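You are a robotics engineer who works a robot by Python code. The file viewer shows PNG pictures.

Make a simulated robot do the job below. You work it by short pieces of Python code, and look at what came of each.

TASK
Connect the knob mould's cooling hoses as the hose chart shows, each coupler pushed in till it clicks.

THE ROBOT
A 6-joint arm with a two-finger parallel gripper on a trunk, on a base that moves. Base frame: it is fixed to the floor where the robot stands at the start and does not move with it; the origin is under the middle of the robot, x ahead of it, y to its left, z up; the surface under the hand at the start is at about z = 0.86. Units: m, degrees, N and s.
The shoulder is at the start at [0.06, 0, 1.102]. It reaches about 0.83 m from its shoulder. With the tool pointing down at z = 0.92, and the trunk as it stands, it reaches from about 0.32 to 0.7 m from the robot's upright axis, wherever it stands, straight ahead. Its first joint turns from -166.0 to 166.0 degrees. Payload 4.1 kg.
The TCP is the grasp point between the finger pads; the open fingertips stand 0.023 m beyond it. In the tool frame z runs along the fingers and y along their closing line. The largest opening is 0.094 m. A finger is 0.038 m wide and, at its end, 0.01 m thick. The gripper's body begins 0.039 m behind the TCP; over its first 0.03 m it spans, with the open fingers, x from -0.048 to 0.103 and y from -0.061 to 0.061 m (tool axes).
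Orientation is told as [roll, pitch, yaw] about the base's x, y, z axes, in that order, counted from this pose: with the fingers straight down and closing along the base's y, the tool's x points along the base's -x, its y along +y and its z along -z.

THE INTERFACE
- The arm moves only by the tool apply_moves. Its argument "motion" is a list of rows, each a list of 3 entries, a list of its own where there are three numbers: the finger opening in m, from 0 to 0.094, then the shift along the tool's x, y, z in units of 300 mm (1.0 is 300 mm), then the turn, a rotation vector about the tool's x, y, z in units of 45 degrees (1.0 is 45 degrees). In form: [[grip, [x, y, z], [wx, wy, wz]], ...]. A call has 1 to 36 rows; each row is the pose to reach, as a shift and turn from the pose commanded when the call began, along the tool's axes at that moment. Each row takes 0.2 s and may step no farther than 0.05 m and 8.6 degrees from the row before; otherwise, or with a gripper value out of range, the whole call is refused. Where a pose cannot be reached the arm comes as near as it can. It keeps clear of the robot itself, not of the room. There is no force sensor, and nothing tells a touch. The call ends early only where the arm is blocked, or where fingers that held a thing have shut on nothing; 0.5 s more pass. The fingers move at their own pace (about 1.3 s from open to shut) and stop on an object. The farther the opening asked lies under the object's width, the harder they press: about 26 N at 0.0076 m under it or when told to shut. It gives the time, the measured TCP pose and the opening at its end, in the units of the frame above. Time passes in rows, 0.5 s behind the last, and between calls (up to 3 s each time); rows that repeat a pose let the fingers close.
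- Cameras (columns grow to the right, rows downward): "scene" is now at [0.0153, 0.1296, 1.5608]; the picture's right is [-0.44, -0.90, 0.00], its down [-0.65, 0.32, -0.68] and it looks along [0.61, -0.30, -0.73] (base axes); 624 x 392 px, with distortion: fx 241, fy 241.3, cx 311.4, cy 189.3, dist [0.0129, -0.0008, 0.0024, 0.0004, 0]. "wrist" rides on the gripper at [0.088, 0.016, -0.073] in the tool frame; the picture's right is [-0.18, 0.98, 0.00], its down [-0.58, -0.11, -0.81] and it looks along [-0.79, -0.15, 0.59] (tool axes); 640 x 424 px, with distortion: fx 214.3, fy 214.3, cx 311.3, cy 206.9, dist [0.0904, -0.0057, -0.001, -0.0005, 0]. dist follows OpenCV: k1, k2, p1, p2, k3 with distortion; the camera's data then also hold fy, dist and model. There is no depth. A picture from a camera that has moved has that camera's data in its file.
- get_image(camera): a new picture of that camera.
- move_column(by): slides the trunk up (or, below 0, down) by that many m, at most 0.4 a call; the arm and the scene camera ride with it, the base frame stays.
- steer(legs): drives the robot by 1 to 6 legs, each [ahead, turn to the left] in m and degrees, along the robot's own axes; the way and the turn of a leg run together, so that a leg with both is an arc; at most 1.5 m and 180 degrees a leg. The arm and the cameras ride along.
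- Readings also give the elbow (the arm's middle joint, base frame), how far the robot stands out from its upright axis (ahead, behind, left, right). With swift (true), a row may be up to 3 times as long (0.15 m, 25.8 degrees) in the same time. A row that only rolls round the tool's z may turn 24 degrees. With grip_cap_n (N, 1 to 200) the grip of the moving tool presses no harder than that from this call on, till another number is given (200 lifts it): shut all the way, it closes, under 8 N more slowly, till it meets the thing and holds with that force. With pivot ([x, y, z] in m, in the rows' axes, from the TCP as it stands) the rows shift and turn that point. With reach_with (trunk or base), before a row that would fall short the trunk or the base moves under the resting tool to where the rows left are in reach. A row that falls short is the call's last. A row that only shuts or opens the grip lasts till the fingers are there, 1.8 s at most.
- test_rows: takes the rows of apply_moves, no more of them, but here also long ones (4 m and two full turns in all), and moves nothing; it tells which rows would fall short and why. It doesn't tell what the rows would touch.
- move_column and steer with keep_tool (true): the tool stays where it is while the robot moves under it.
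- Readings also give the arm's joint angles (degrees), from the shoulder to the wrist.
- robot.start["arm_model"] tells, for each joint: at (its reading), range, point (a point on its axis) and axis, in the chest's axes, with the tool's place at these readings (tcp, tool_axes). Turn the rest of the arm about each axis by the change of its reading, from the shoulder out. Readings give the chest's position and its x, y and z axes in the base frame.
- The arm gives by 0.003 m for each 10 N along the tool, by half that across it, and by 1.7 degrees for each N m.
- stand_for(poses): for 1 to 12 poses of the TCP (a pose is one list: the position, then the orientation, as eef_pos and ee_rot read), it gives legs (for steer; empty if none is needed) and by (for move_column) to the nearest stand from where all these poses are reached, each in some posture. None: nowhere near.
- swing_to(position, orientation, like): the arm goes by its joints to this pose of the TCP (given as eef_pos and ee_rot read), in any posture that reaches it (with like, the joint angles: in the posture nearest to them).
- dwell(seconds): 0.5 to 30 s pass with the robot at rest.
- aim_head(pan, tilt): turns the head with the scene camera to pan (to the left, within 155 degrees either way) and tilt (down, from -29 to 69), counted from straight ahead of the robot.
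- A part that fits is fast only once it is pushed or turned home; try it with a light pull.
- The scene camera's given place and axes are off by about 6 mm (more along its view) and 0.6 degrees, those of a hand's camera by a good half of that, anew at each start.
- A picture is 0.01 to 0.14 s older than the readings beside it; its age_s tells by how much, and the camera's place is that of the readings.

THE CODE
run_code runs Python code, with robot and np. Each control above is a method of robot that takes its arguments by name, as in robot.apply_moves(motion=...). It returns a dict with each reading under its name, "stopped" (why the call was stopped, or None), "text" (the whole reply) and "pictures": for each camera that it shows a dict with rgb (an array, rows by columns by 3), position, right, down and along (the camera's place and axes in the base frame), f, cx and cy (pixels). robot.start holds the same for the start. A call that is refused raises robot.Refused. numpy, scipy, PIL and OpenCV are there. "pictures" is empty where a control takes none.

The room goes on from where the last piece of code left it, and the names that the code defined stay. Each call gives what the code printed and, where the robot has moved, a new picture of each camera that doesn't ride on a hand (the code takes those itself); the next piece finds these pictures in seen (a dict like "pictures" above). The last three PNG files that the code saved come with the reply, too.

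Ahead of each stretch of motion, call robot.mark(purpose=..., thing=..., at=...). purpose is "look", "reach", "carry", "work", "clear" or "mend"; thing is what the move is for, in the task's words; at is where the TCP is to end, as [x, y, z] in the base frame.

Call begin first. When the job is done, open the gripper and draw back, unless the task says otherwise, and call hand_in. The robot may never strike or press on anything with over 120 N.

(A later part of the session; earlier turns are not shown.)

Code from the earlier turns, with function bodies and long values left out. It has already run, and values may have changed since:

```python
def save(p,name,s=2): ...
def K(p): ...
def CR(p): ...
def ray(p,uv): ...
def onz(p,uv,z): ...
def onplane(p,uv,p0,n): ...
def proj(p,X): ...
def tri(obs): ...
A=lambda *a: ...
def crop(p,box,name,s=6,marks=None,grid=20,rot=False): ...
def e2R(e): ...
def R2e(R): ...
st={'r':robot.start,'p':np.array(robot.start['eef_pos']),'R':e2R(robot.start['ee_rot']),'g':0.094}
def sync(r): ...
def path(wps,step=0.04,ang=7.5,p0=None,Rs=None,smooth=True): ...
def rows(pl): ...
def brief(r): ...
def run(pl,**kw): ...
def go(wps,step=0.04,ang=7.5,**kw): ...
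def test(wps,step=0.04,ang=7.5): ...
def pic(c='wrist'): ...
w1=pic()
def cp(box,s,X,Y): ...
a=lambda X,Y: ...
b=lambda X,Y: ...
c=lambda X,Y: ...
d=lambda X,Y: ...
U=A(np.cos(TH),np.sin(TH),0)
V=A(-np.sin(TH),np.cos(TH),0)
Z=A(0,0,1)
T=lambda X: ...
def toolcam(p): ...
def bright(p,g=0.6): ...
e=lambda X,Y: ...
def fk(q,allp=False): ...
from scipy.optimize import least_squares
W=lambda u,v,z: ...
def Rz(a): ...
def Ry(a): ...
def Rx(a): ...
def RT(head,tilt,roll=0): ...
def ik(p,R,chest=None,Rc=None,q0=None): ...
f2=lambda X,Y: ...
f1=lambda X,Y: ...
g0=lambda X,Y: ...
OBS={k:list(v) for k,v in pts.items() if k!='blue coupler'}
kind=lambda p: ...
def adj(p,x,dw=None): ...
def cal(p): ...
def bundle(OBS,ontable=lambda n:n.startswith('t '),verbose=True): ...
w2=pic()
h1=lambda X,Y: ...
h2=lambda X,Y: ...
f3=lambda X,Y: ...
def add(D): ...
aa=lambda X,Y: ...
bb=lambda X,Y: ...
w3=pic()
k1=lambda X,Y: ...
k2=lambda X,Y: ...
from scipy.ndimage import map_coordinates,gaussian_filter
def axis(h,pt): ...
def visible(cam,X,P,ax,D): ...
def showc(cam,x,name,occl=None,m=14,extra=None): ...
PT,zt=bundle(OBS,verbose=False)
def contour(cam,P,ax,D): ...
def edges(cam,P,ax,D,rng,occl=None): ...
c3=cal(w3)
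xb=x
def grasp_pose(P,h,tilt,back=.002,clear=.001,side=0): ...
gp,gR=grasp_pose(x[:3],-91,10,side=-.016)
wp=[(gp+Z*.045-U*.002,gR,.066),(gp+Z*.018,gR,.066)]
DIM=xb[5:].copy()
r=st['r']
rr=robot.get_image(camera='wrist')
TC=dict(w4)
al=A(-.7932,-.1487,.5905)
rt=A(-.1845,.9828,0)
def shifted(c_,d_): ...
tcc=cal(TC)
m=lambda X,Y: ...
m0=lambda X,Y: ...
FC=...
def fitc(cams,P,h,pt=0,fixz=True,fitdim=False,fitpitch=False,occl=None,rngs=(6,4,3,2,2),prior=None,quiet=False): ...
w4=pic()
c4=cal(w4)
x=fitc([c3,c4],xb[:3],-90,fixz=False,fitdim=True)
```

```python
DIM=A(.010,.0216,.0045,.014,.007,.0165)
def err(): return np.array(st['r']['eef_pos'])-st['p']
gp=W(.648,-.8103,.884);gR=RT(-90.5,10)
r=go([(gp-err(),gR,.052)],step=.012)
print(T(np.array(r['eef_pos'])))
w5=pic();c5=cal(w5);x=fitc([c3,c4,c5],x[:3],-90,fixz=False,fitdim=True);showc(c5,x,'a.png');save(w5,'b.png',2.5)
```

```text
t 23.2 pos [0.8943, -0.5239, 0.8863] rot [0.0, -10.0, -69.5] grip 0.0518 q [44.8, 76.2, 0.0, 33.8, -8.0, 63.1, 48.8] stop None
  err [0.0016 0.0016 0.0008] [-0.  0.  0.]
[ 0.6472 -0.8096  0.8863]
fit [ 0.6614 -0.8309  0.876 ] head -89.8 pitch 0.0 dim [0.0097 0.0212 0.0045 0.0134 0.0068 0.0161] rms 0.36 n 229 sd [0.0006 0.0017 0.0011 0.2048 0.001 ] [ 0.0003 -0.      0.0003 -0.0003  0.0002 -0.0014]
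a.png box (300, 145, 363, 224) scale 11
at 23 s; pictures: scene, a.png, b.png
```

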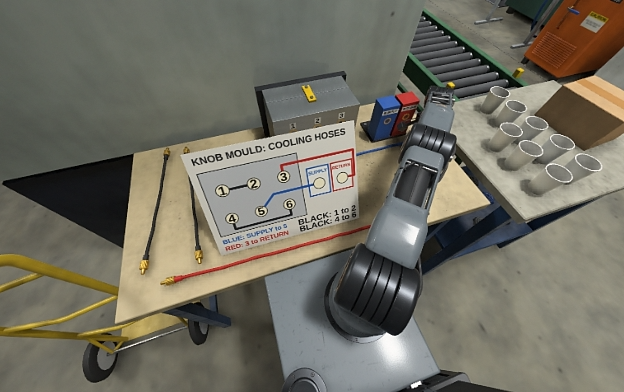

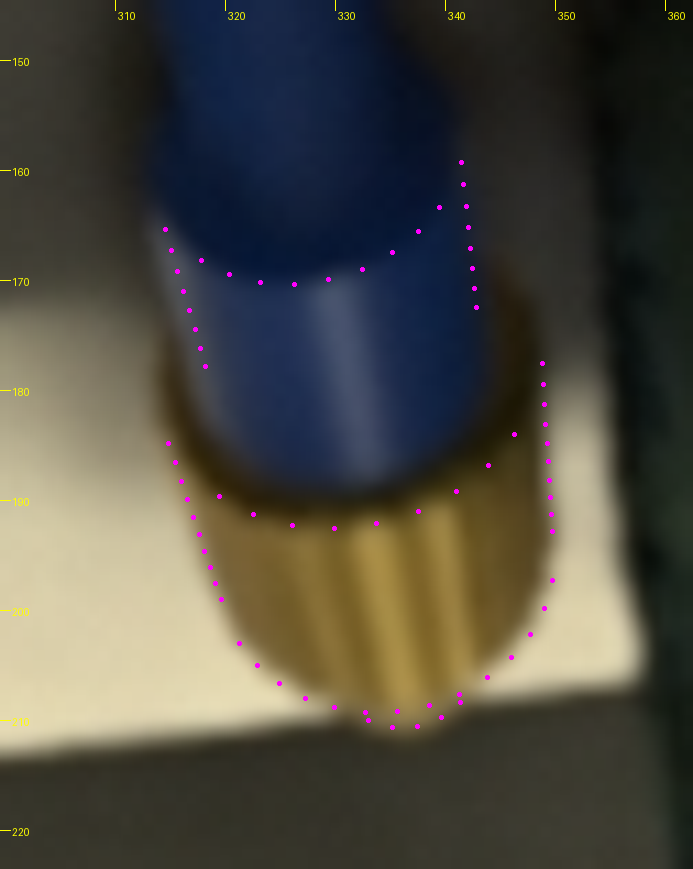

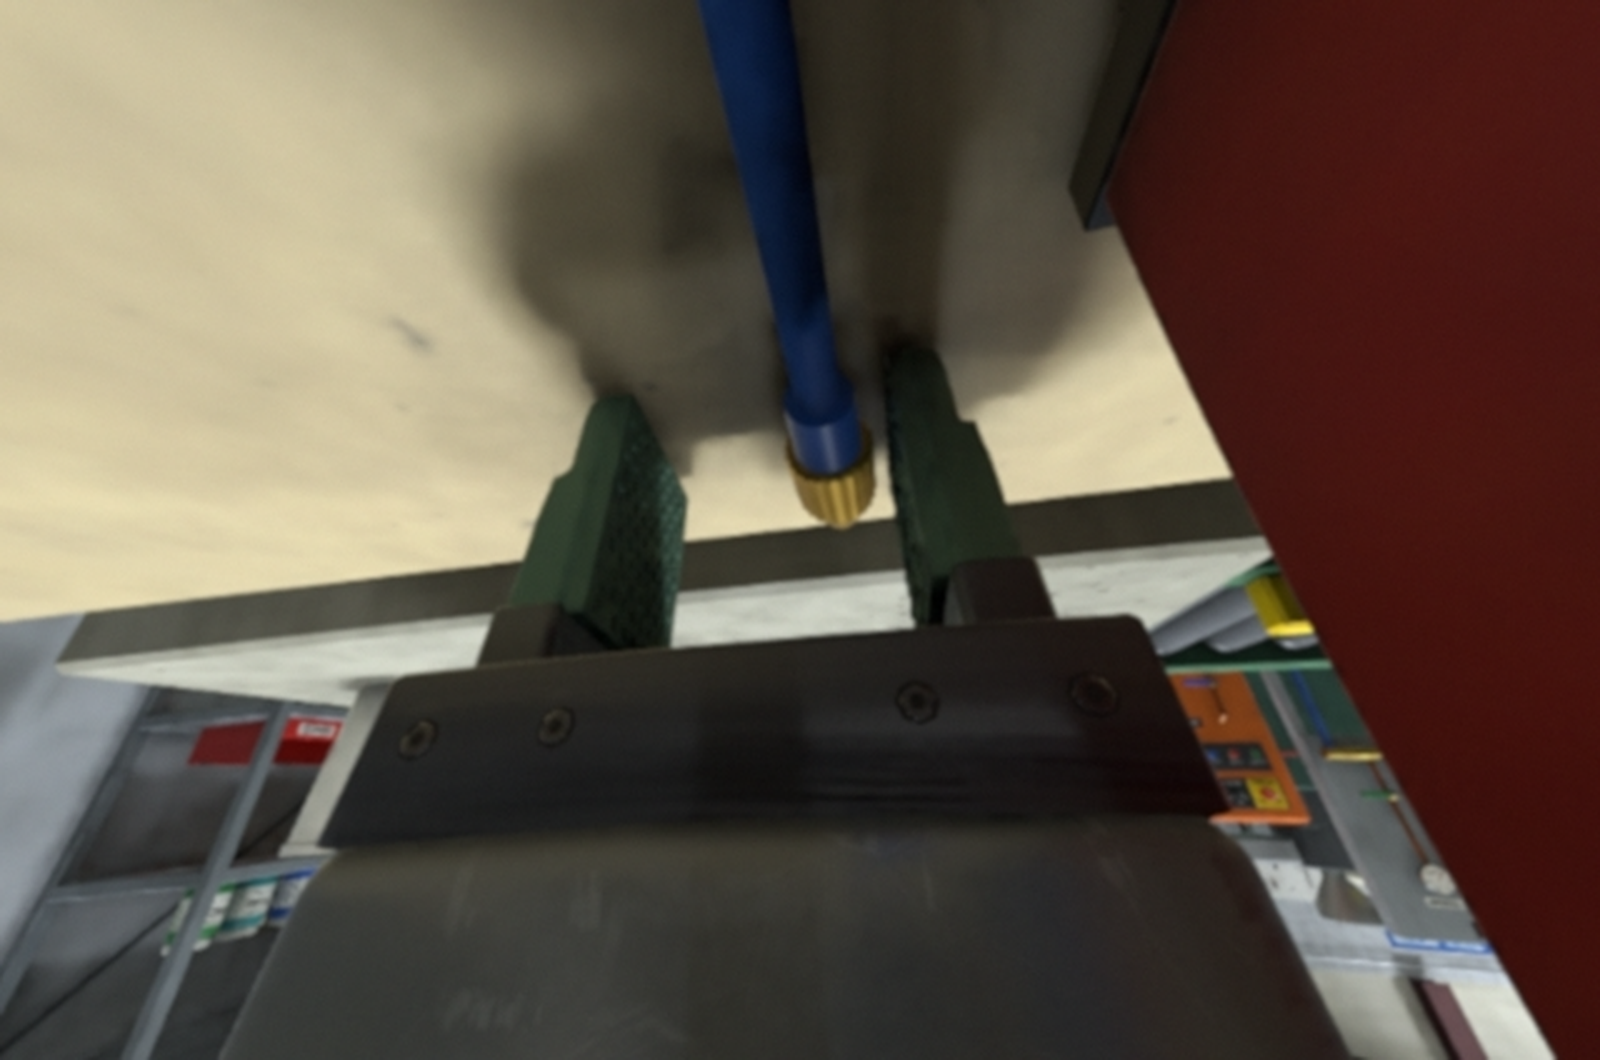

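```python
w5b=pic();print(w5b['position']-w5['position'],np.abs(w5b['rgb'].astype(int)-w5['rgb']).mean())
c5=cal(w5b);x=fitc([c3,c4,c5],x[:3],-90,fixz=False,fitdim=True);x=fitc([c5],x[:3],-90,fixz=False)
def intool(c_,X): return CR(tcc)@(CR(c_).T@(X-c_['position']))+tcc['position']
print(intool(c5,x[:3]))
crop(bright(w5b,.5),(140,100,440,240),'a.png',5)
```

```text
[0. 0. 0.] 6.032908313679245
fit [ 0.6614 -0.8308  0.8761] head -89.8 pitch 0.0 dim [0.0097 0.0212 0.0044 0.0135 0.0067 0.0161] rms 0.36 n 226 sd [0.0006 0.0017 0.0011 0.2068 0.001 ] [ 0.0003 -0.0001  0.0004 -0.0003  0.0002 -0.0014]
fit [ 0.6613 -0.8327  0.875 ] head -89.7 pitch 0.0 dim  rms 0.47 n 73 sd [0.0003 0.0008 0.0005 0.3896 0.001 ] []
[-0.0203  0.0143  0.016 ]
at 23 s; pictures: a.png
```

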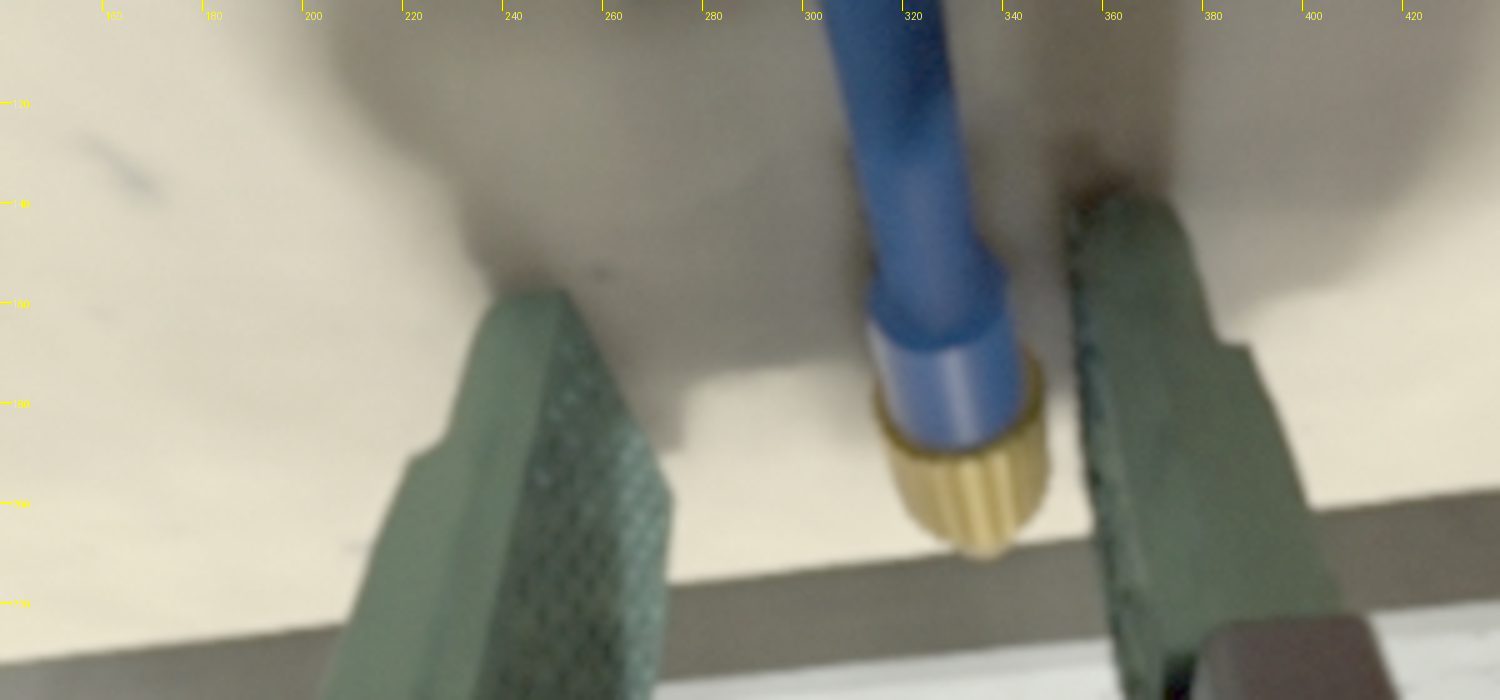

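```python
p=st['p']+V*.0022+U*.002+Z*.0003
r=run([(p,st['R'],.046),(p,st['R'],0.0)])
w6=pic();c6=cal(w6)
def occl(c_,X):
    g=st['r']['grip_width']/2+.0012
    Xt=np.array([intool(c_,x_) for x_ in X]);d_=tcc['position']-Xt
    Q=Xt[:,None]+d_[:,None]*np.linspace(-.3,.6,60)[None,:,None]
    return ((np.abs(Q[...,0])<.019)&(Q[...,2]<.018)&(np.abs(Q[...,1]-.0012)>g-.0012)).any(1)
x6=fitc([c6],x[:3]-U*.012,-90,fixz=False,occl=occl,rngs=(8,6,4,3,2));print(intool(c6,x6[:3]));showc(bright(c6),x6,'a.png',occl);save(w6,'b.png',2.5)
```

```text
t 24.5 pos [0.8957, -0.5219, 0.8859] rot [0.0, -10.0, -69.5] grip 0.0187 q [44.6, 76.6, 0.0, 33.0, -8.0, 63.6, 49.0] stop None
  err [0.002  0.0009 0.0001] [-0.  0.  0.]
fit [ 0.6507 -0.8289  0.8755] head -90.7 pitch -0.0 dim  rms 0.42 n 35 sd [0.0004 0.0014 0.0008 0.7223 0.001 ] []
[-0.0185  0.0014  0.014 ]
a.png box (275, 146, 343, 227) scale 11
at 25 s; pictures: scene, a.png, b.png
```

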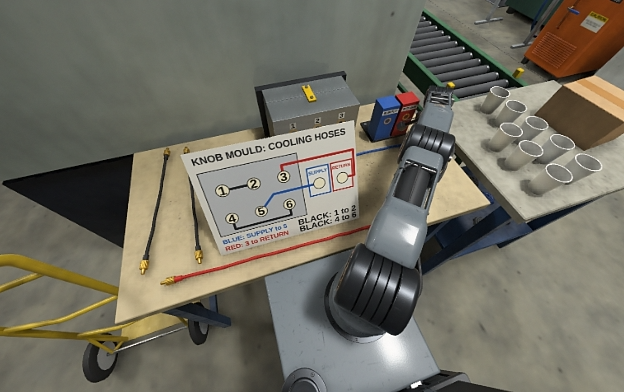

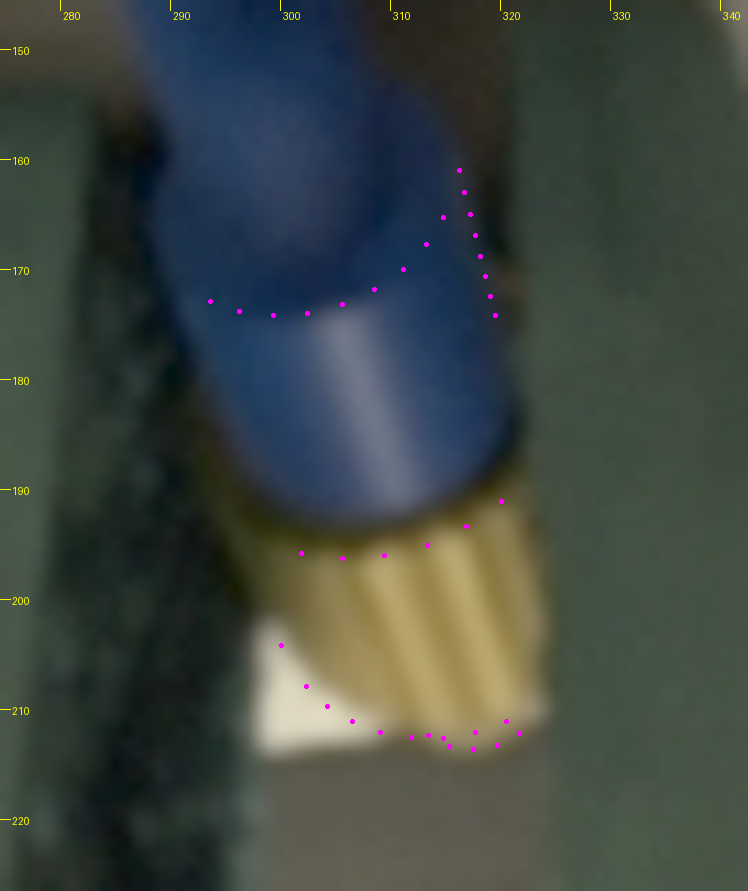

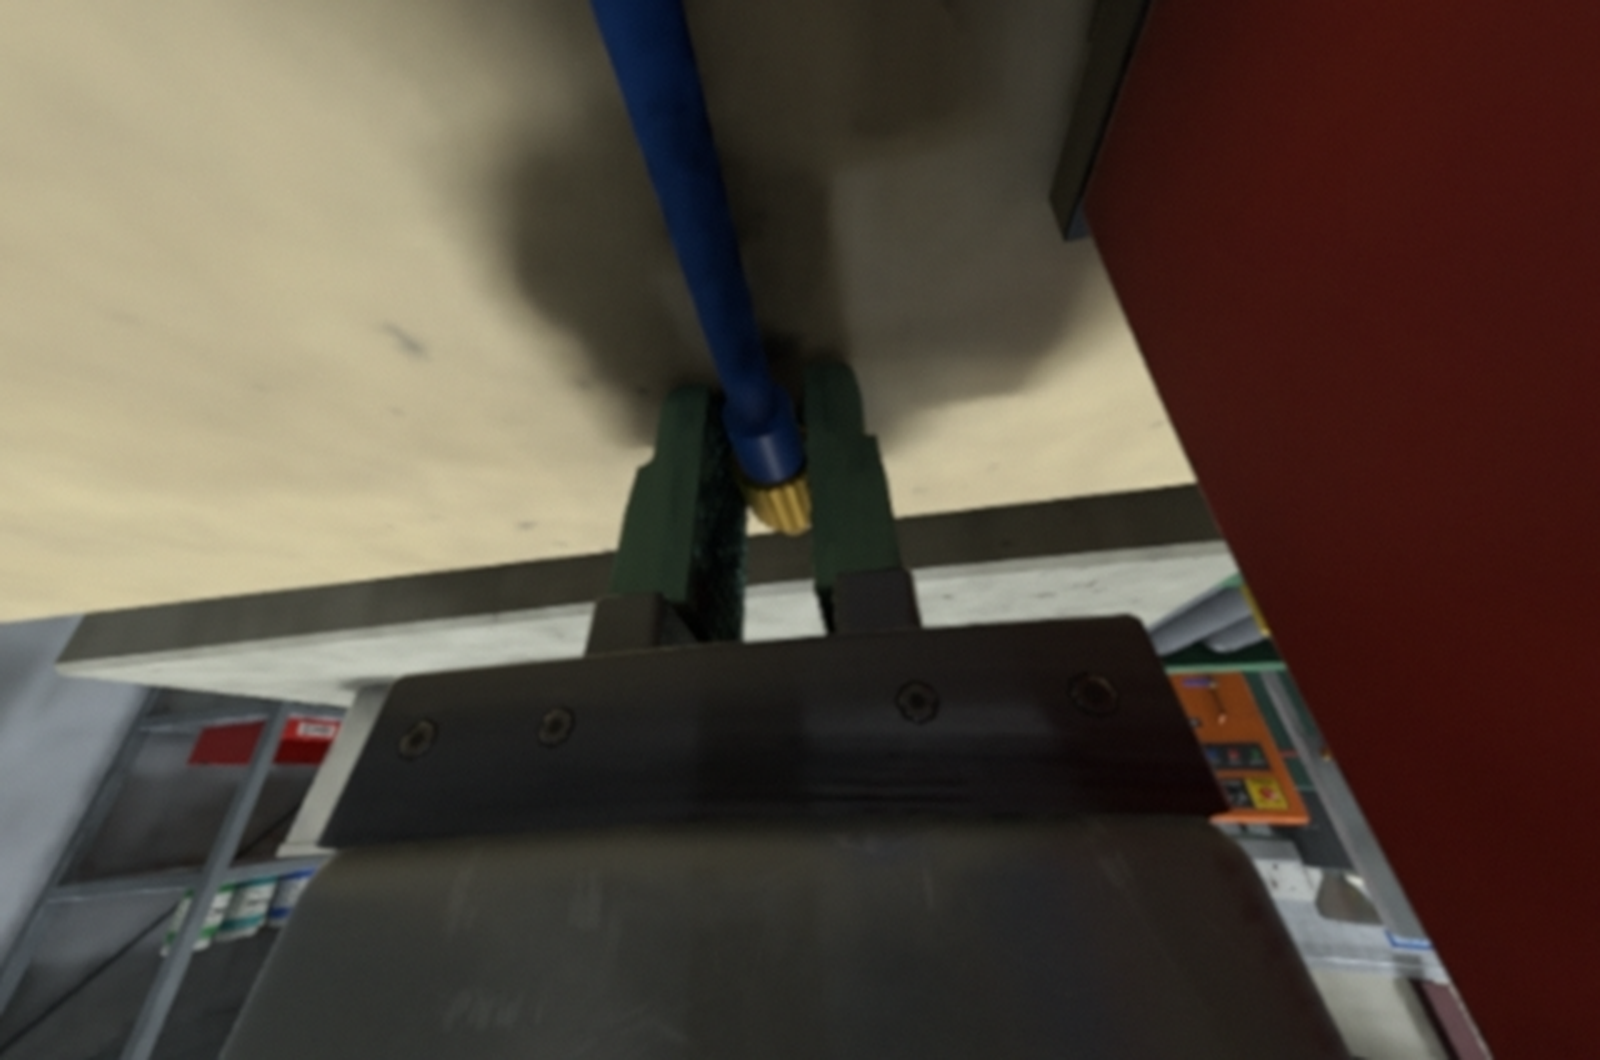

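```python
robot.mark(purpose='carry',thing='blue hose coupler to SUPPLY',at=W(.65,-.655,.978).tolist())
wp=[(W(.635,-.81,.92),RT(-92,10),0),(W(.56,-.85,1.02),RT(-98,12),0),(W(.48,-.86,1.11),RT(-90,15),0)];test(wp)
r=go(wp,step=.03)
w7=pic();s=pic('scene');save(w7,'a.png',2);crop(s,(280,40,540,260),'b.png',5)
```

```text
every row is in reach
t 27.2 pos [0.7571, -0.6298, 1.1098] rot [0.2, -15.2, -69.1] grip 0.0187 q [59.4, 40.0, 0.0, 62.5, -8.3, 64.5, 33.3] stop None
  err [ 0.0008  0.0011 -0.0002] [-0.12 -0.25 -0.05]
at 27 s; pictures: scene, a.png, b.png
```

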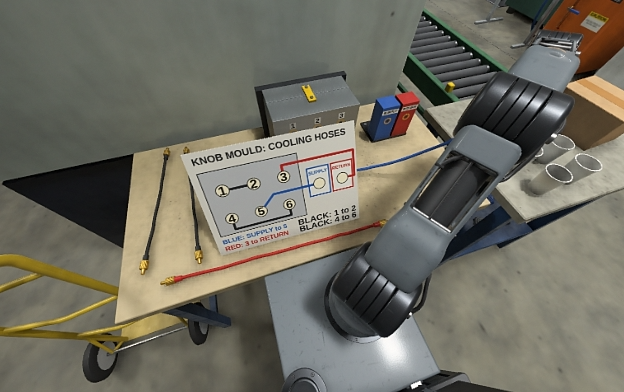

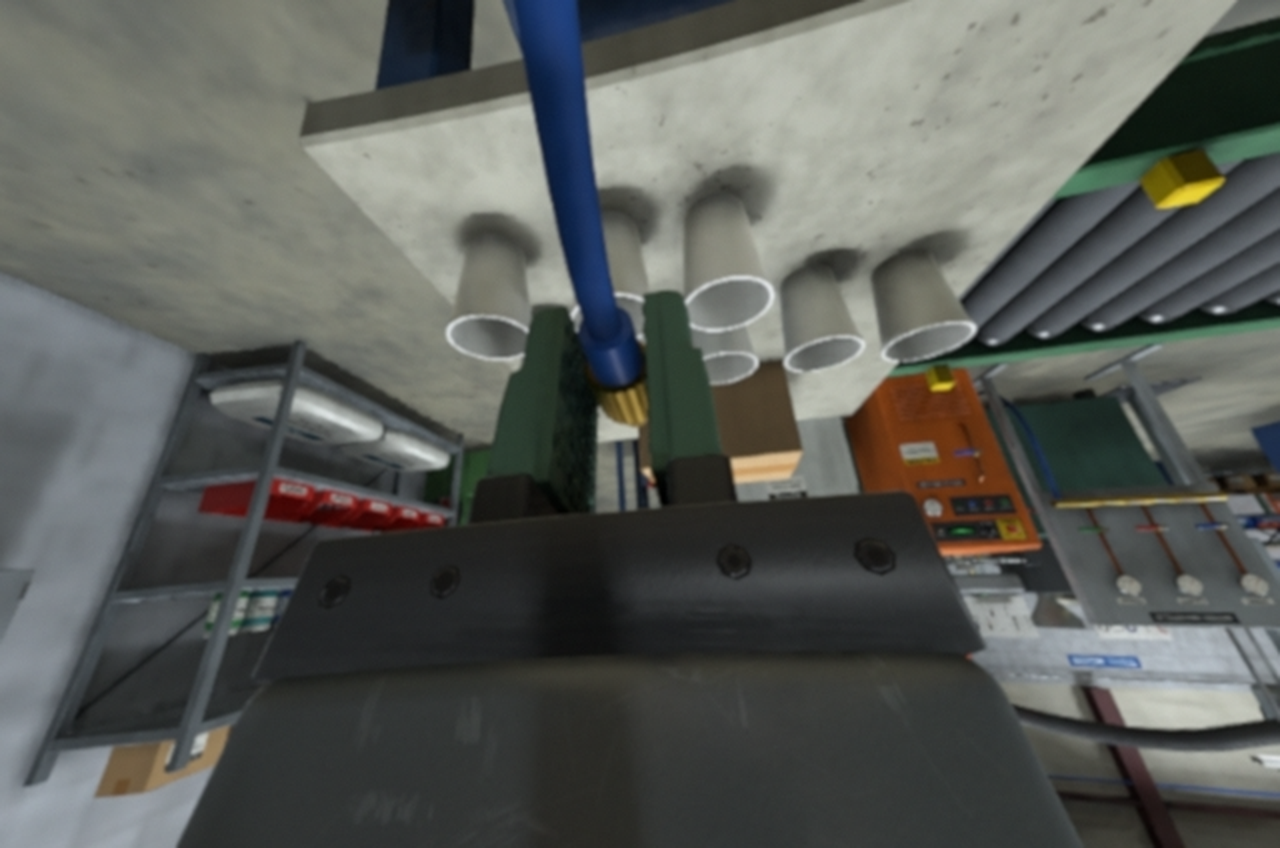

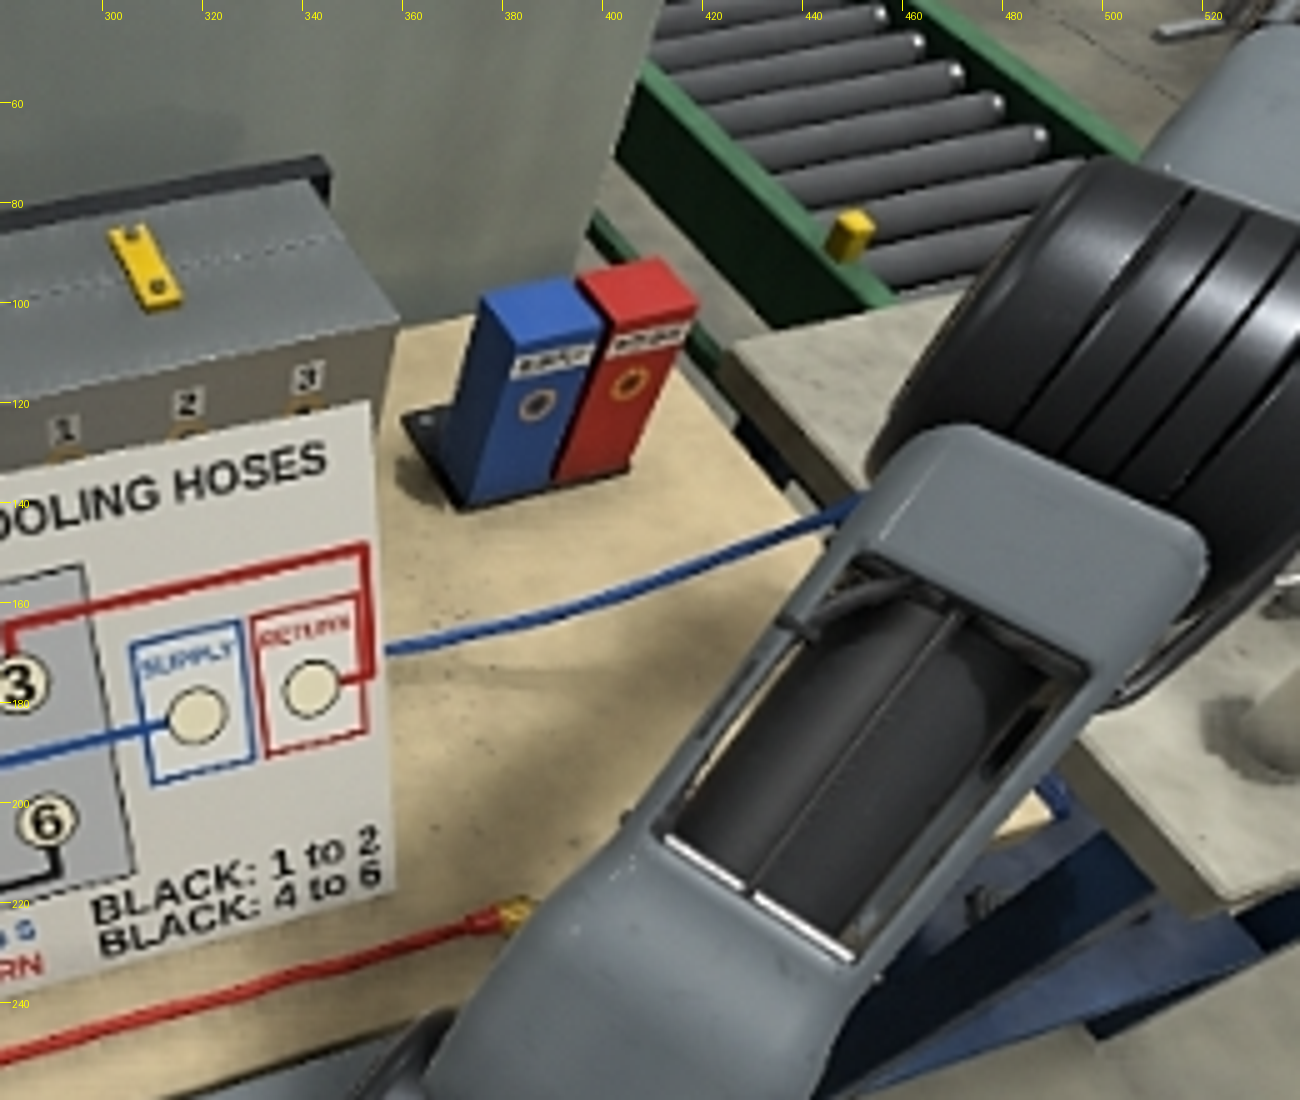

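```python
wp=[(W(.53,-.80,1.08),RT(-45,12),0),(W(.58,-.70,1.01),RT(-8,10),0),(W(.605,-.656,.975),RT(0,9),0)];test(wp)
r=go(wp,step=.03,ang=7)
w8=pic();s=pic('scene');save(w8,'a.png',2);crop(s,(280,40,540,260),'b.png',5)
```

```text
every row is in reach
t 30.7 pos [0.799, -0.3936, 0.9734] rot [-0.3, -9.1, 21.2] grip 0.0187 q [40.4, 37.2, 0.0, 91.2, 8.1, 44.8, -46.1] stop None
  err [-0.0009  0.002  -0.0016] [-0.24 -0.2   0.15]
at 31 s; pictures: scene, a.png, b.png
```

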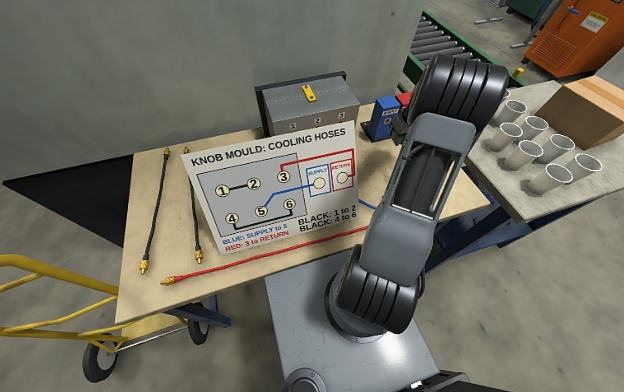

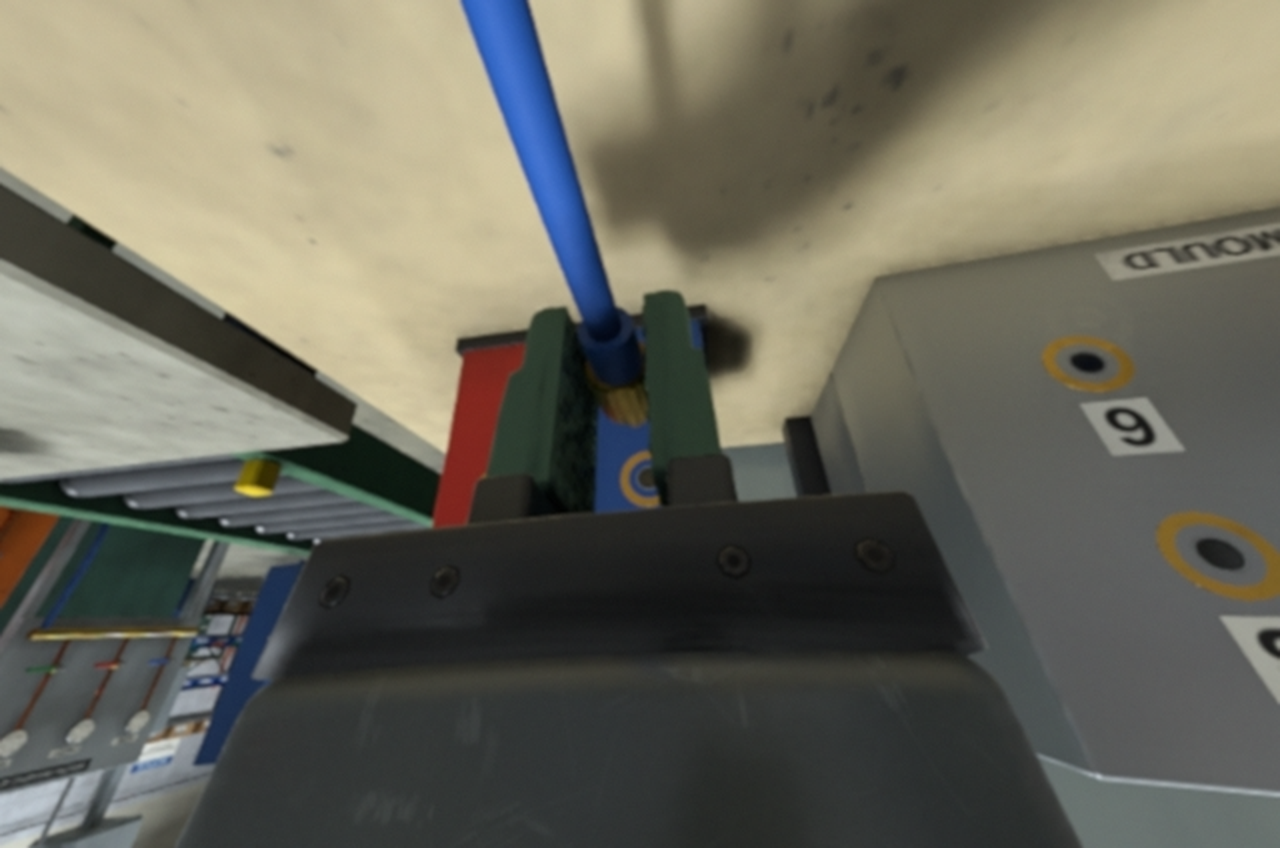

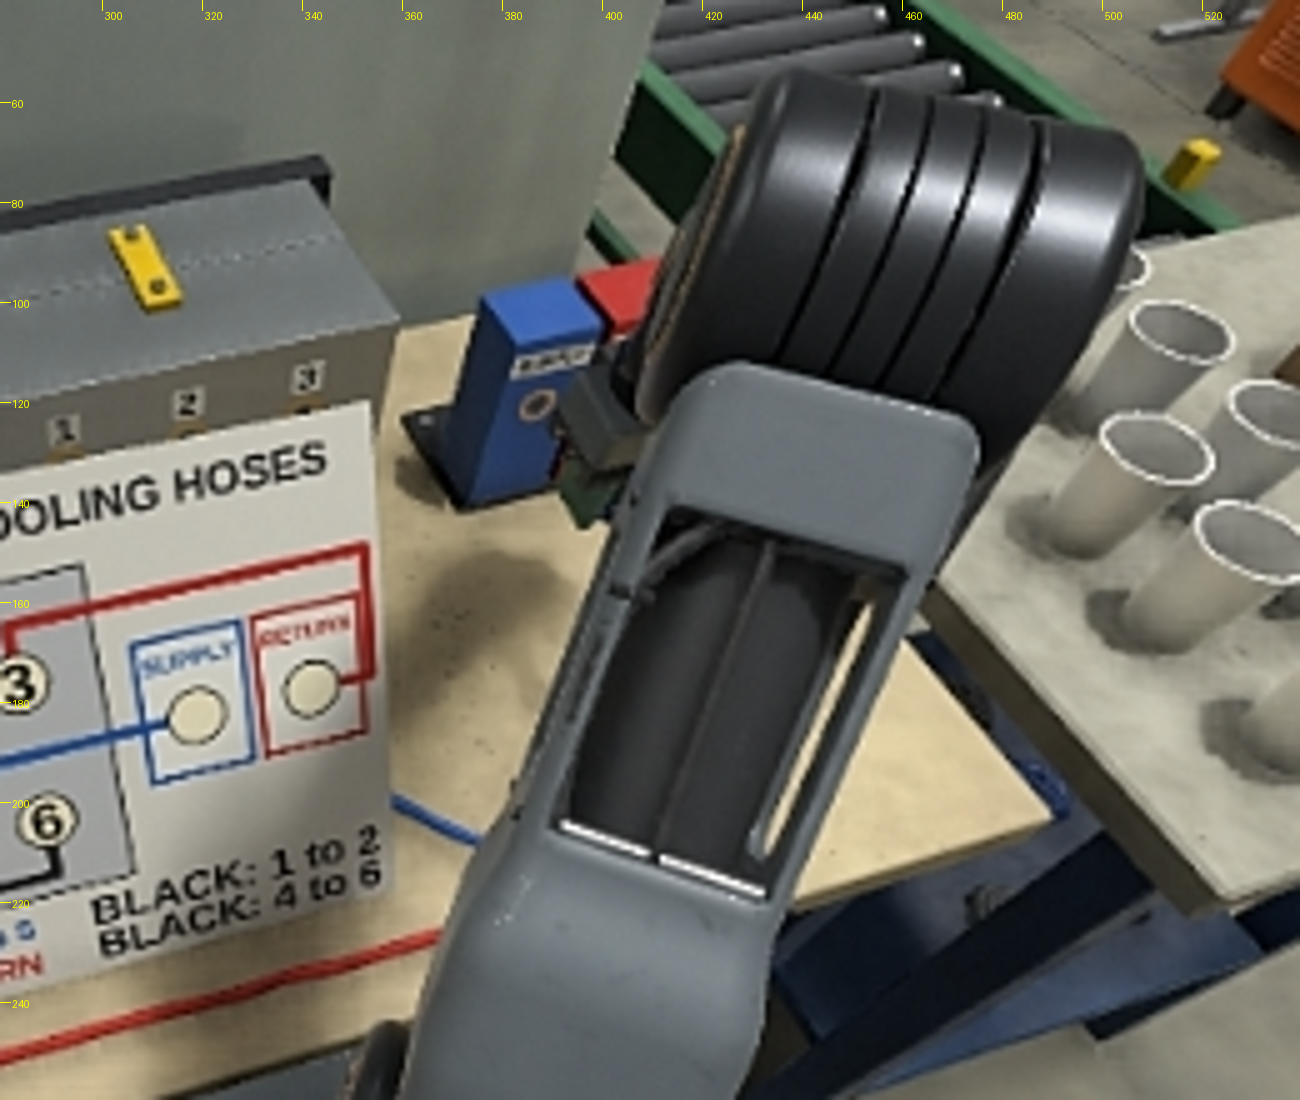

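```python
w8=pic();c8=cal(w8)
def fromtool(c_,Xt): return CR(c_)@(CR(tcc).T@(Xt-tcc['position']))+c_['position']
def dirtool(c_,d_): return CR(tcc)@(CR(c_).T@d_)
def occl(c_,X):
    g=st['r']['grip_width']/2
    Xt=np.array([intool(c_,x_) for x_ in X]);d_=tcc['position']-Xt
    Q=Xt[:,None]+d_[:,None]*np.linspace(0,.9,150)[None,:,None]
    return (((np.abs(Q[...,0])<.0195)&(Q[...,2]<.019)&(np.abs(Q[...,1]-.0012)>g-.0004)&(np.abs(Q[...,1])<g+.022))|((np.abs(Q[...,0])<.024)&(Q[...,2]<-.043)&(np.abs(Q[...,1])<.053))).any(1)
RAD=A(.014,.009,.005)
def ringpts(P,rad):
    t=np.linspace(0,2*np.pi,36,endpoint=False);n=np.cos(t)[:,None]*V+np.sin(t)[:,None]*Z
    return np.vstack([P+n*r_ for r_ in rad]),np.vstack([np.cross(U,n)]*len(rad))
def fitport(c_,P,fitrad=False,fitu=False,held=None,rngs=(3,2.5,2,1.5),quiet=False):
    x0=np.r_[P,RAD];x=x0.copy();y=np.zeros(6)
    mk=lambda y:np.r_[P+U*y[0]*(.01 if fitu else 1e-6)+V*y[1]*.01+Z*y[2]*.01,RAD+y[3:]*(.003 if fitrad else 1e-6)]
    for rng in rngs:
        X,Tn=ringpts(x[:3],x[3:]);uv=proj(c_,X);t=proj(c_,X+Tn*1e-4)-uv;t/=np.linalg.norm(t,axis=1)[:,None];n=np.c_[-t[:,1],t[:,0]]
        ok=~occl(c_,X)&(uv[:,0]>2)&(uv[:,0]<637)&(uv[:,1]>2)
        if held is not None: ok&=visible(c_,X,held[:3],axis(*held[3:5]),held[5:]+A(.0012,0,.0012,.001,.001,0))
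        ss=np.arange(-rng-.5,rng+.51,.125);im=c_['rgb'].astype(float);q=uv[:,None]+n[:,None]*ss[None,:,None]
        prof=np.stack([map_coordinates(im[...,k],[q[...,1],q[...,0]],order=1,mode='nearest') for k in range(3)],-1)
        g=np.linalg.norm(gaussian_filter(prof,(0,4,0),order=(0,1,0),mode='nearest'),axis=2)*8
        k=(g*np.exp(-.5*(ss/(rng*1.3))**2)).argmax(1);ok&=(g[np.arange(len(k)),k]>8)&(np.abs(ss[k])<rng);e_uv=uv+n*ss[k][:,None]
        def f(y):
            xx=mk(y);e_=((proj(c_,ringpts(xx[:3],xx[3:])[0])-e_uv)*n).sum(1)[ok];return np.r_[.3*y,e_/(1+(e_/.6)**2)**.25]
        s=least_squares(f,y);y=s.x;x=mk(y)
    if not quiet:print('port',T(x[:3]),x[3:],'rms %.2f n %d'%(np.sqrt(np.mean(s.fun[6:]**2)),ok.sum()),proj(c_,x[:3])[0])
    return x
PT['p6']=W(.6988,-.473,.932)
x_=fitport(c8,PT['p6'],fitrad=True);x3=fitport(c8,PT['p3'],fitrad=True);RAD=(x_[3:]+x3[3:])/2
xs=fitport(c8,PT['supply']);fitport(c8,PT['supply'],fitu=True)
G0=A(-.0215,.0013,.015)-.014*A(-np.cos(np.radians(10)),0,np.sin(np.radians(10)))
def inhand(c_,G,rel=0,tilt=10,sig=.001):
    t=np.radians(tilt-rel);at=A(-np.cos(t),0,np.sin(t));P=fromtool(c_,G+.014*at);aw=T(fromtool(c_,at)-fromtool(c_,0*at))
    h=np.degrees(np.arctan2(aw[1],aw[0]));pt=np.degrees(np.arcsin(aw[2]))
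    pr=lambda xx:np.r_[(intool(c_,xx[:3]-.014*axis(*xx[3:5]))-G)/A(sig,.0005,sig),(xx[3]-h)/1.]
    x=fitc([c_],P,h,pt,fixz=False,fitpitch=True,occl=occl,prior=pr)
    at=dirtool(c_,axis(*x[3:5]));print('in hand: front',intool(c_,x[:3]),'grip pt',intool(c_,x[:3]-.014*axis(*x[3:5])),'tilt needed %.1f'%np.degrees(np.arcsin(at[2])),'yaw %.1f'%np.degrees(at[1]))
    return x
x6=inhand(c6,G0);x7=inhand(cal(w7),G0,3);x8=inhand(c8,G0,3)
showc(bright(c8,.7),x8,'a.png',occl,extra=ringpts(xs[:3],xs[3:])[0][::2]);showc(bright(cal(w7),.7),x7,'b.png',occl)
```

```text
port [ 0.6988 -0.4726  0.93  ] [0.0134 0.0095 0.0047] rms 0.13 n 108 [543.0249 180.9283]
port [ 0.6991 -0.472   1.0049] [0.0135 0.0095 0.0049] rms 0.12 n 101 [609.298  276.5665]
port [ 0.6987 -0.6551  0.9648] [0.0134 0.0095 0.0048] rms 0.24 n 49 [324.1033 238.4711]
port [ 0.6908 -0.6538  0.9675] [0.0134 0.0095 0.0048] rms 0.20 n 45 [324.5644 238.4318]
fit [ 0.6505 -0.8309  0.8746] head -90.3 pitch 0.4 dim  rms 0.47 n 41 sd [0.0004 0.0008 0.0004 0.623  0.5084] []
in hand: front [-0.0203  0.0012  0.0153] grip pt [-0.0065  0.0012  0.013 ] tilt needed 9.5 yaw 0.2
fit [ 0.4819 -0.8838  1.1   ] head -89.8 pitch 5.0 dim  rms 0.39 n 43 sd [0.0004 0.0008 0.0003 0.5742 0.4745] []
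in hand: front [-0.0205  0.0013  0.0158] grip pt [-0.0067  0.0012  0.0133] tilt needed 10.1 yaw 0.3
fit [ 0.628  -0.6518  0.961 ] head 1.6 pitch 1.8 dim  rms 0.58 n 45 sd [0.0008 0.0003 0.0004 0.5416 0.5993] []
in hand: front [-0.0197  0.0016  0.0151] grip pt [-0.0058  0.0013  0.0134] tilt needed 7.3 yaw 1.4
a.png box (275, 144, 352, 266) scale 7
b.png box (276, 147, 343, 227) scale 11
at 31 s; pictures: a.png, b.png
```

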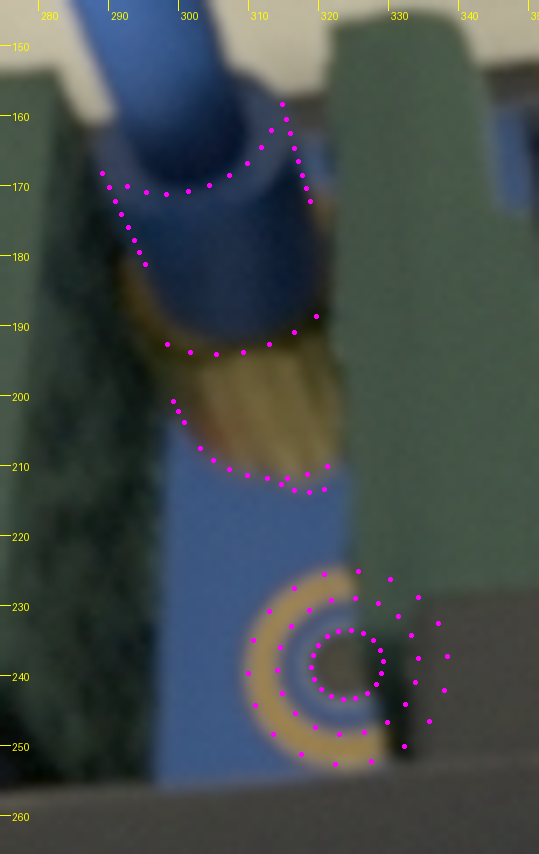

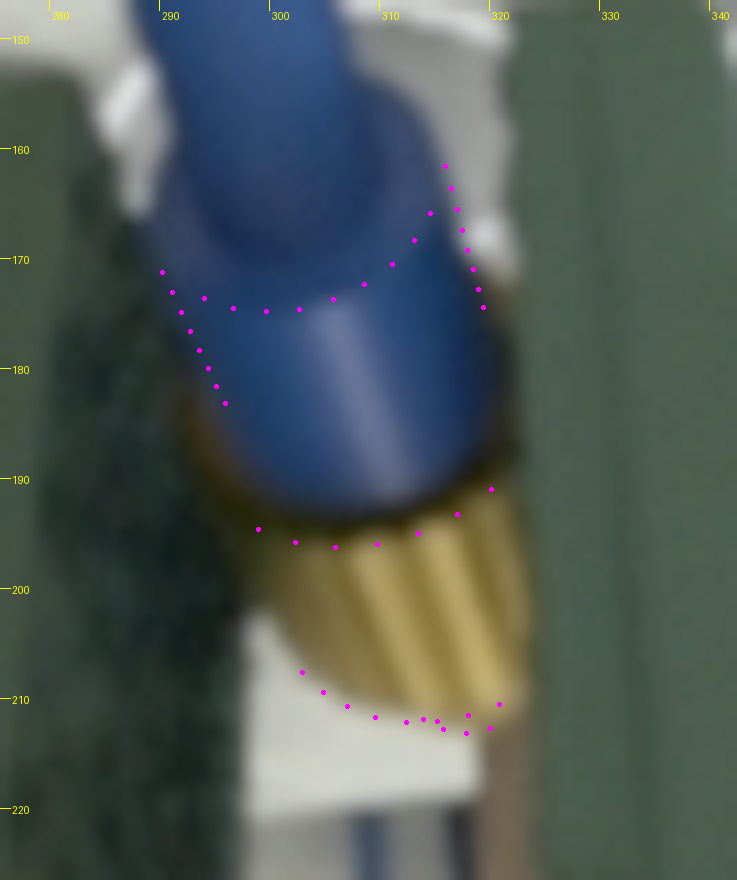

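```python
def edges(cam,P,ax,D,rng,occl=None):
    X,Tn,lab=contour(cam,P,ax,D);vis=visible(cam,X,P,ax,D)
    if occl is not None: vis&=~occl(cam,X)
    uv=proj(cam,X);t=proj(cam,X+Tn*1e-4)-uv;t/=np.linalg.norm(t,axis=1)[:,None];n=np.c_[-t[:,1],t[:,0]]
    fw=np.sign(((proj(cam,X+ax*1e-4)-uv)*n).sum(1))
    vis&=(uv[:,1]>2)&(uv[:,0]>2)&(uv[:,0]<cam['rgb'].shape[1]-3)
    ss=np.arange(-rng-.5,rng+.51,.125);im=cam['rgb'].astype(float);prof=0
    for k in(-1,0,1):
        q=uv[:,None]+n[:,None]*ss[None,:,None]+t[:,None]*k*.7
        prof=prof+np.stack([map_coordinates(im[...,c_],[q[...,1],q[...,0]],order=1,mode='nearest') for c_ in range(3)],-1)/3
    G=gaussian_filter(prof,(0,4,0),order=(0,1,0),mode='nearest')*8;g=np.linalg.norm(G,axis=2)
    m=(lab==6)|((lab==5)&(rng>2.6));g[m]=np.maximum(0,G[m].sum(2)*fw[m,None]/1.7)
    k=(g*np.exp(-.5*(ss/(rng*1.3))**2)).argmax(1);gm=g[np.arange(len(k)),k]
    return uv+n*ss[k][:,None],n,vis&(gm>4.5)&(np.abs(ss[k])<rng)
def inhand(c_,G,tilt=10,sig=.001,rngs=(2.5,2,1.5)):
    t=np.radians(tilt);at=A(-np.cos(t),0,np.sin(t));P=fromtool(c_,G+.014*at);aw=T(fromtool(c_,at)-fromtool(c_,0*at))
    h=np.degrees(np.arctan2(aw[1],aw[0]));pt=np.degrees(np.arcsin(aw[2]))
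    pr=lambda xx:np.r_[(intool(c_,xx[:3]-.014*axis(*xx[3:5]))-G)/A(sig,.0005,sig),(xx[3]-h)/1.]
    x=fitc([c_],P,h,pt,fixz=False,fitpitch=True,occl=occl,prior=pr,rngs=rngs)
    at=dirtool(c_,axis(*x[3:5]));print('in hand: front',intool(c_,x[:3]),'grip pt',intool(c_,x[:3]-.014*axis(*x[3:5])),'tilt needed %.1f'%np.degrees(np.arcsin(at[2])),'yaw %.1f'%np.degrees(at[1]))
    return x
H={'G':A(-.0075,.0012,.0133),'tilt':10}
def check(port,show=True):
    w=pic();c_=cal(w);x=inhand(c_,H['G'],H['tilt']);xp=fitport(c_,PT[port],held=x)
    tip=x[:3]+axis(*x[3:5])*DIM[3];d_=xp[:3]-tip;print('tip->port (u,v,z) mm',(T(d_)*1000).round(1),' arm err mm',(T(err())*1000).round(1),'tcp',T(np.array(st['r']['eef_pos'])))
    if show:
        X=ringpts(xp[:3],xp[3:])[0];X=X[~occl(c_,X)&visible(c_,X,x[:3],axis(*x[3:5]),x[5:])];showc(bright(c_,.6),x,'a.png',occl,extra=X if len(X) else None)
    H['w']=w;H['x']=x;return d_
dd=check('supply',False)
robot.mark(purpose='work',thing='blue hose coupler into SUPPLY',at=(st['p']+dd+U*.014).tolist())
r=go([(st['p']+dd-U*.007,RT(0,10),0)],step=.02)
dd=check('supply')
```

```text
fit [ 0.6292 -0.6523  0.9602] head 0.3 pitch -1.5 dim  rms 0.29 n 44 sd [0.0007 0.0003 0.0004 0.5152 0.4593] []
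in hand: front [-0.0208  0.0012  0.0161] grip pt [-0.007   0.0012  0.0136] tilt needed 10.6 yaw 0.1
port [ 0.6987 -0.6551  0.9648] [0.0134 0.0095 0.0048] rms 0.23 n 49 [324.0851 238.4798]
tip->port (u,v,z) mm [55.5 -2.9  5. ]  arm err mm [-0.1  2.2 -1.6] tcp [ 0.6049 -0.6538  0.9734]
t 32.0 pos [0.8467, -0.3785, 0.9787] rot [-0.2, -10.2, 21.2] grip 0.0187 q [37.4, 43.3, 0.0, 79.5, 8.0, 49.3, -42.4] stop None
  err [ 0.0005  0.0025 -0.0013] [-0.11 -0.26  0.16]
fit [ 0.6793 -0.6551  0.9656] head 0.4 pitch 0.7 dim  rms 0.36 n 43 sd [0.0008 0.0004 0.0004 0.5626 0.5398] []
in hand: front [-0.0211  0.0012  0.0154] grip pt [-0.0073  0.0012  0.0131] tilt needed 9.3 yaw 0.2
port [ 0.6987 -0.6554  0.9681] [0.0134 0.0095 0.0048] rms 0.51 n 26 [318.7977 214.683 ]
tip->port (u,v,z) mm [ 5.4 -0.5  2.4]  arm err mm [ 1.3  2.1 -1.3] tcp [ 0.6548 -0.6568  0.9787]
a.png box (276, 148, 343, 245) scale 9
at 32 s; pictures: scene, a.png
```

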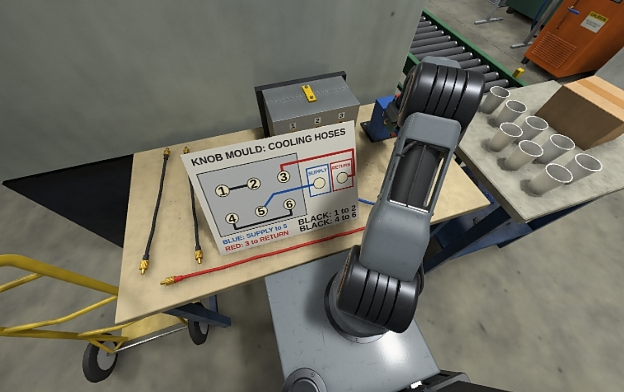

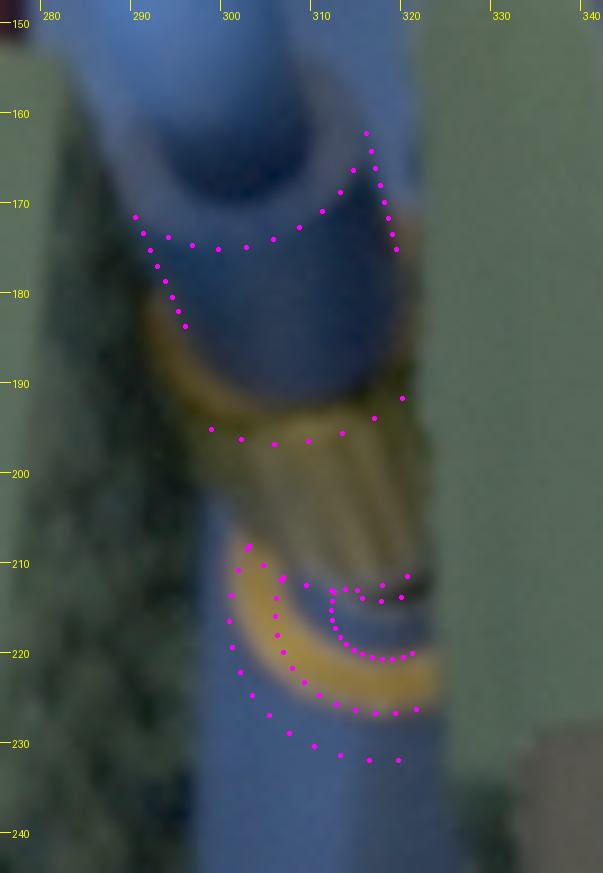

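```python
def fitport(c_,P,fitrad=False,fitu=False,held=None,rngs=(6,4,2.5,1.5),quiet=False):
    x0=np.r_[P,RAD];x=x0.copy();y=np.zeros(6)
    mk=lambda y:np.r_[P+U*y[0]*(.01 if fitu else 1e-6)+V*y[1]*.01+Z*y[2]*.01,RAD+y[3:]*(.003 if fitrad else 1e-6)]
    for rng in rngs:
        X,Tn=ringpts(x[:3],x[3:]);uv=proj(c_,X);t=proj(c_,X+Tn*1e-4)-uv;t/=np.linalg.norm(t,axis=1)[:,None];n=np.c_[-t[:,1],t[:,0]]
        n*=np.sign(((uv-proj(c_,x[:3]))*n).sum(1))[:,None]
        ok=~occl(c_,X)&(uv[:,0]>2)&(uv[:,0]<637)&(uv[:,1]>2)
        if held is not None: ok&=visible(c_,X,held[:3],axis(*held[3:5]),held[5:]+A(.0012,0,.0012,.001,.001,0))
        ss=np.arange(-rng-.5,rng+.51,.125);im=c_['rgb'].astype(float);q=uv[:,None]+n[:,None]*ss[None,:,None]
        prof=np.stack([map_coordinates(im[...,k],[q[...,1],q[...,0]],order=1,mode='nearest') for k in range(3)],-1)
        G=gaussian_filter(prof,(0,4,0),order=(0,1,0),mode='nearest')*8
        g=G@A(.8,.25,-.6);g[:36]*=-1;g[72:]=G[72:].sum(2)/1.7
        if rng>3: ok[72:]=False
        k=(g*np.exp(-.5*(ss/(rng*1.3))**2)).argmax(1);ok&=(g[np.arange(len(k)),k]>4)&(np.abs(ss[k])<rng);e_uv=uv+n*ss[k][:,None]
        def f(y):
            xx=mk(y);e_=((proj(c_,ringpts(xx[:3],xx[3:])[0])-e_uv)*n).sum(1)[ok];return np.r_[.3*y,e_/(1+(e_/.6)**2)**.25]
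        s=least_squares(f,y);y=s.x;x=mk(y)
    if not quiet:print('port',T(x[:3]),x[3:] if fitrad else '','rms %.2f n %d'%(np.sqrt(np.mean(s.fun[6:]**2)),ok.sum()),proj(c_,x[:3])[0])
    return x
for n in ('p6','p3'): print(fitport(c8,PT[n],fitrad=True)[3:])
for n in ('p6','p3','supply'): PT[n]=fitport(c8,PT[n])[:3]
dd=check('supply');fitport(cal(H['w']),PT['p6'])
```

```text
port [ 0.6988 -0.4726  0.93  ] [0.0134 0.0094 0.0047] rms 0.14 n 108 [542.9935 180.9429]
[0.0134 0.0094 0.0047]
port [ 0.6991 -0.472   1.0049] [0.0135 0.0095 0.0049] rms 0.12 n 101 [609.277  276.5495]
[0.0135 0.0095 0.0049]
port [ 0.6988 -0.4726  0.93  ]  rms 0.15 n 108 [542.9614 180.9263]
port [ 0.6991 -0.472   1.0049]  rms 0.15 n 101 [609.2462 276.5534]
port [ 0.6987 -0.6551  0.9648]  rms 0.19 n 49 [324.0917 238.4542]
fit [ 0.6795 -0.6549  0.9658] head 0.7 pitch 1.1 dim  rms 0.32 n 44 sd [0.0007 0.0004 0.0004 0.5365 0.465 ] []
in hand: front [-0.0212  0.0014  0.0152] grip pt [-0.0074  0.0013  0.0131] tilt needed 8.8 yaw 0.4
port [ 0.6987 -0.6551  0.9636]  rms 0.24 n 18 [318.879  209.1213]
tip->port (u,v,z) mm [ 5.3 -0.4 -2.4]  arm err mm [ 1.3  2.1 -1.3] tcp [ 0.6548 -0.6568  0.9787]
a.png box (276, 148, 344, 239) scale 9
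port [ 0.6988 -0.471   0.9284]  rms 0.17 n 98 [612.4595 124.9627]
at 32 s; pictures: a.png
```

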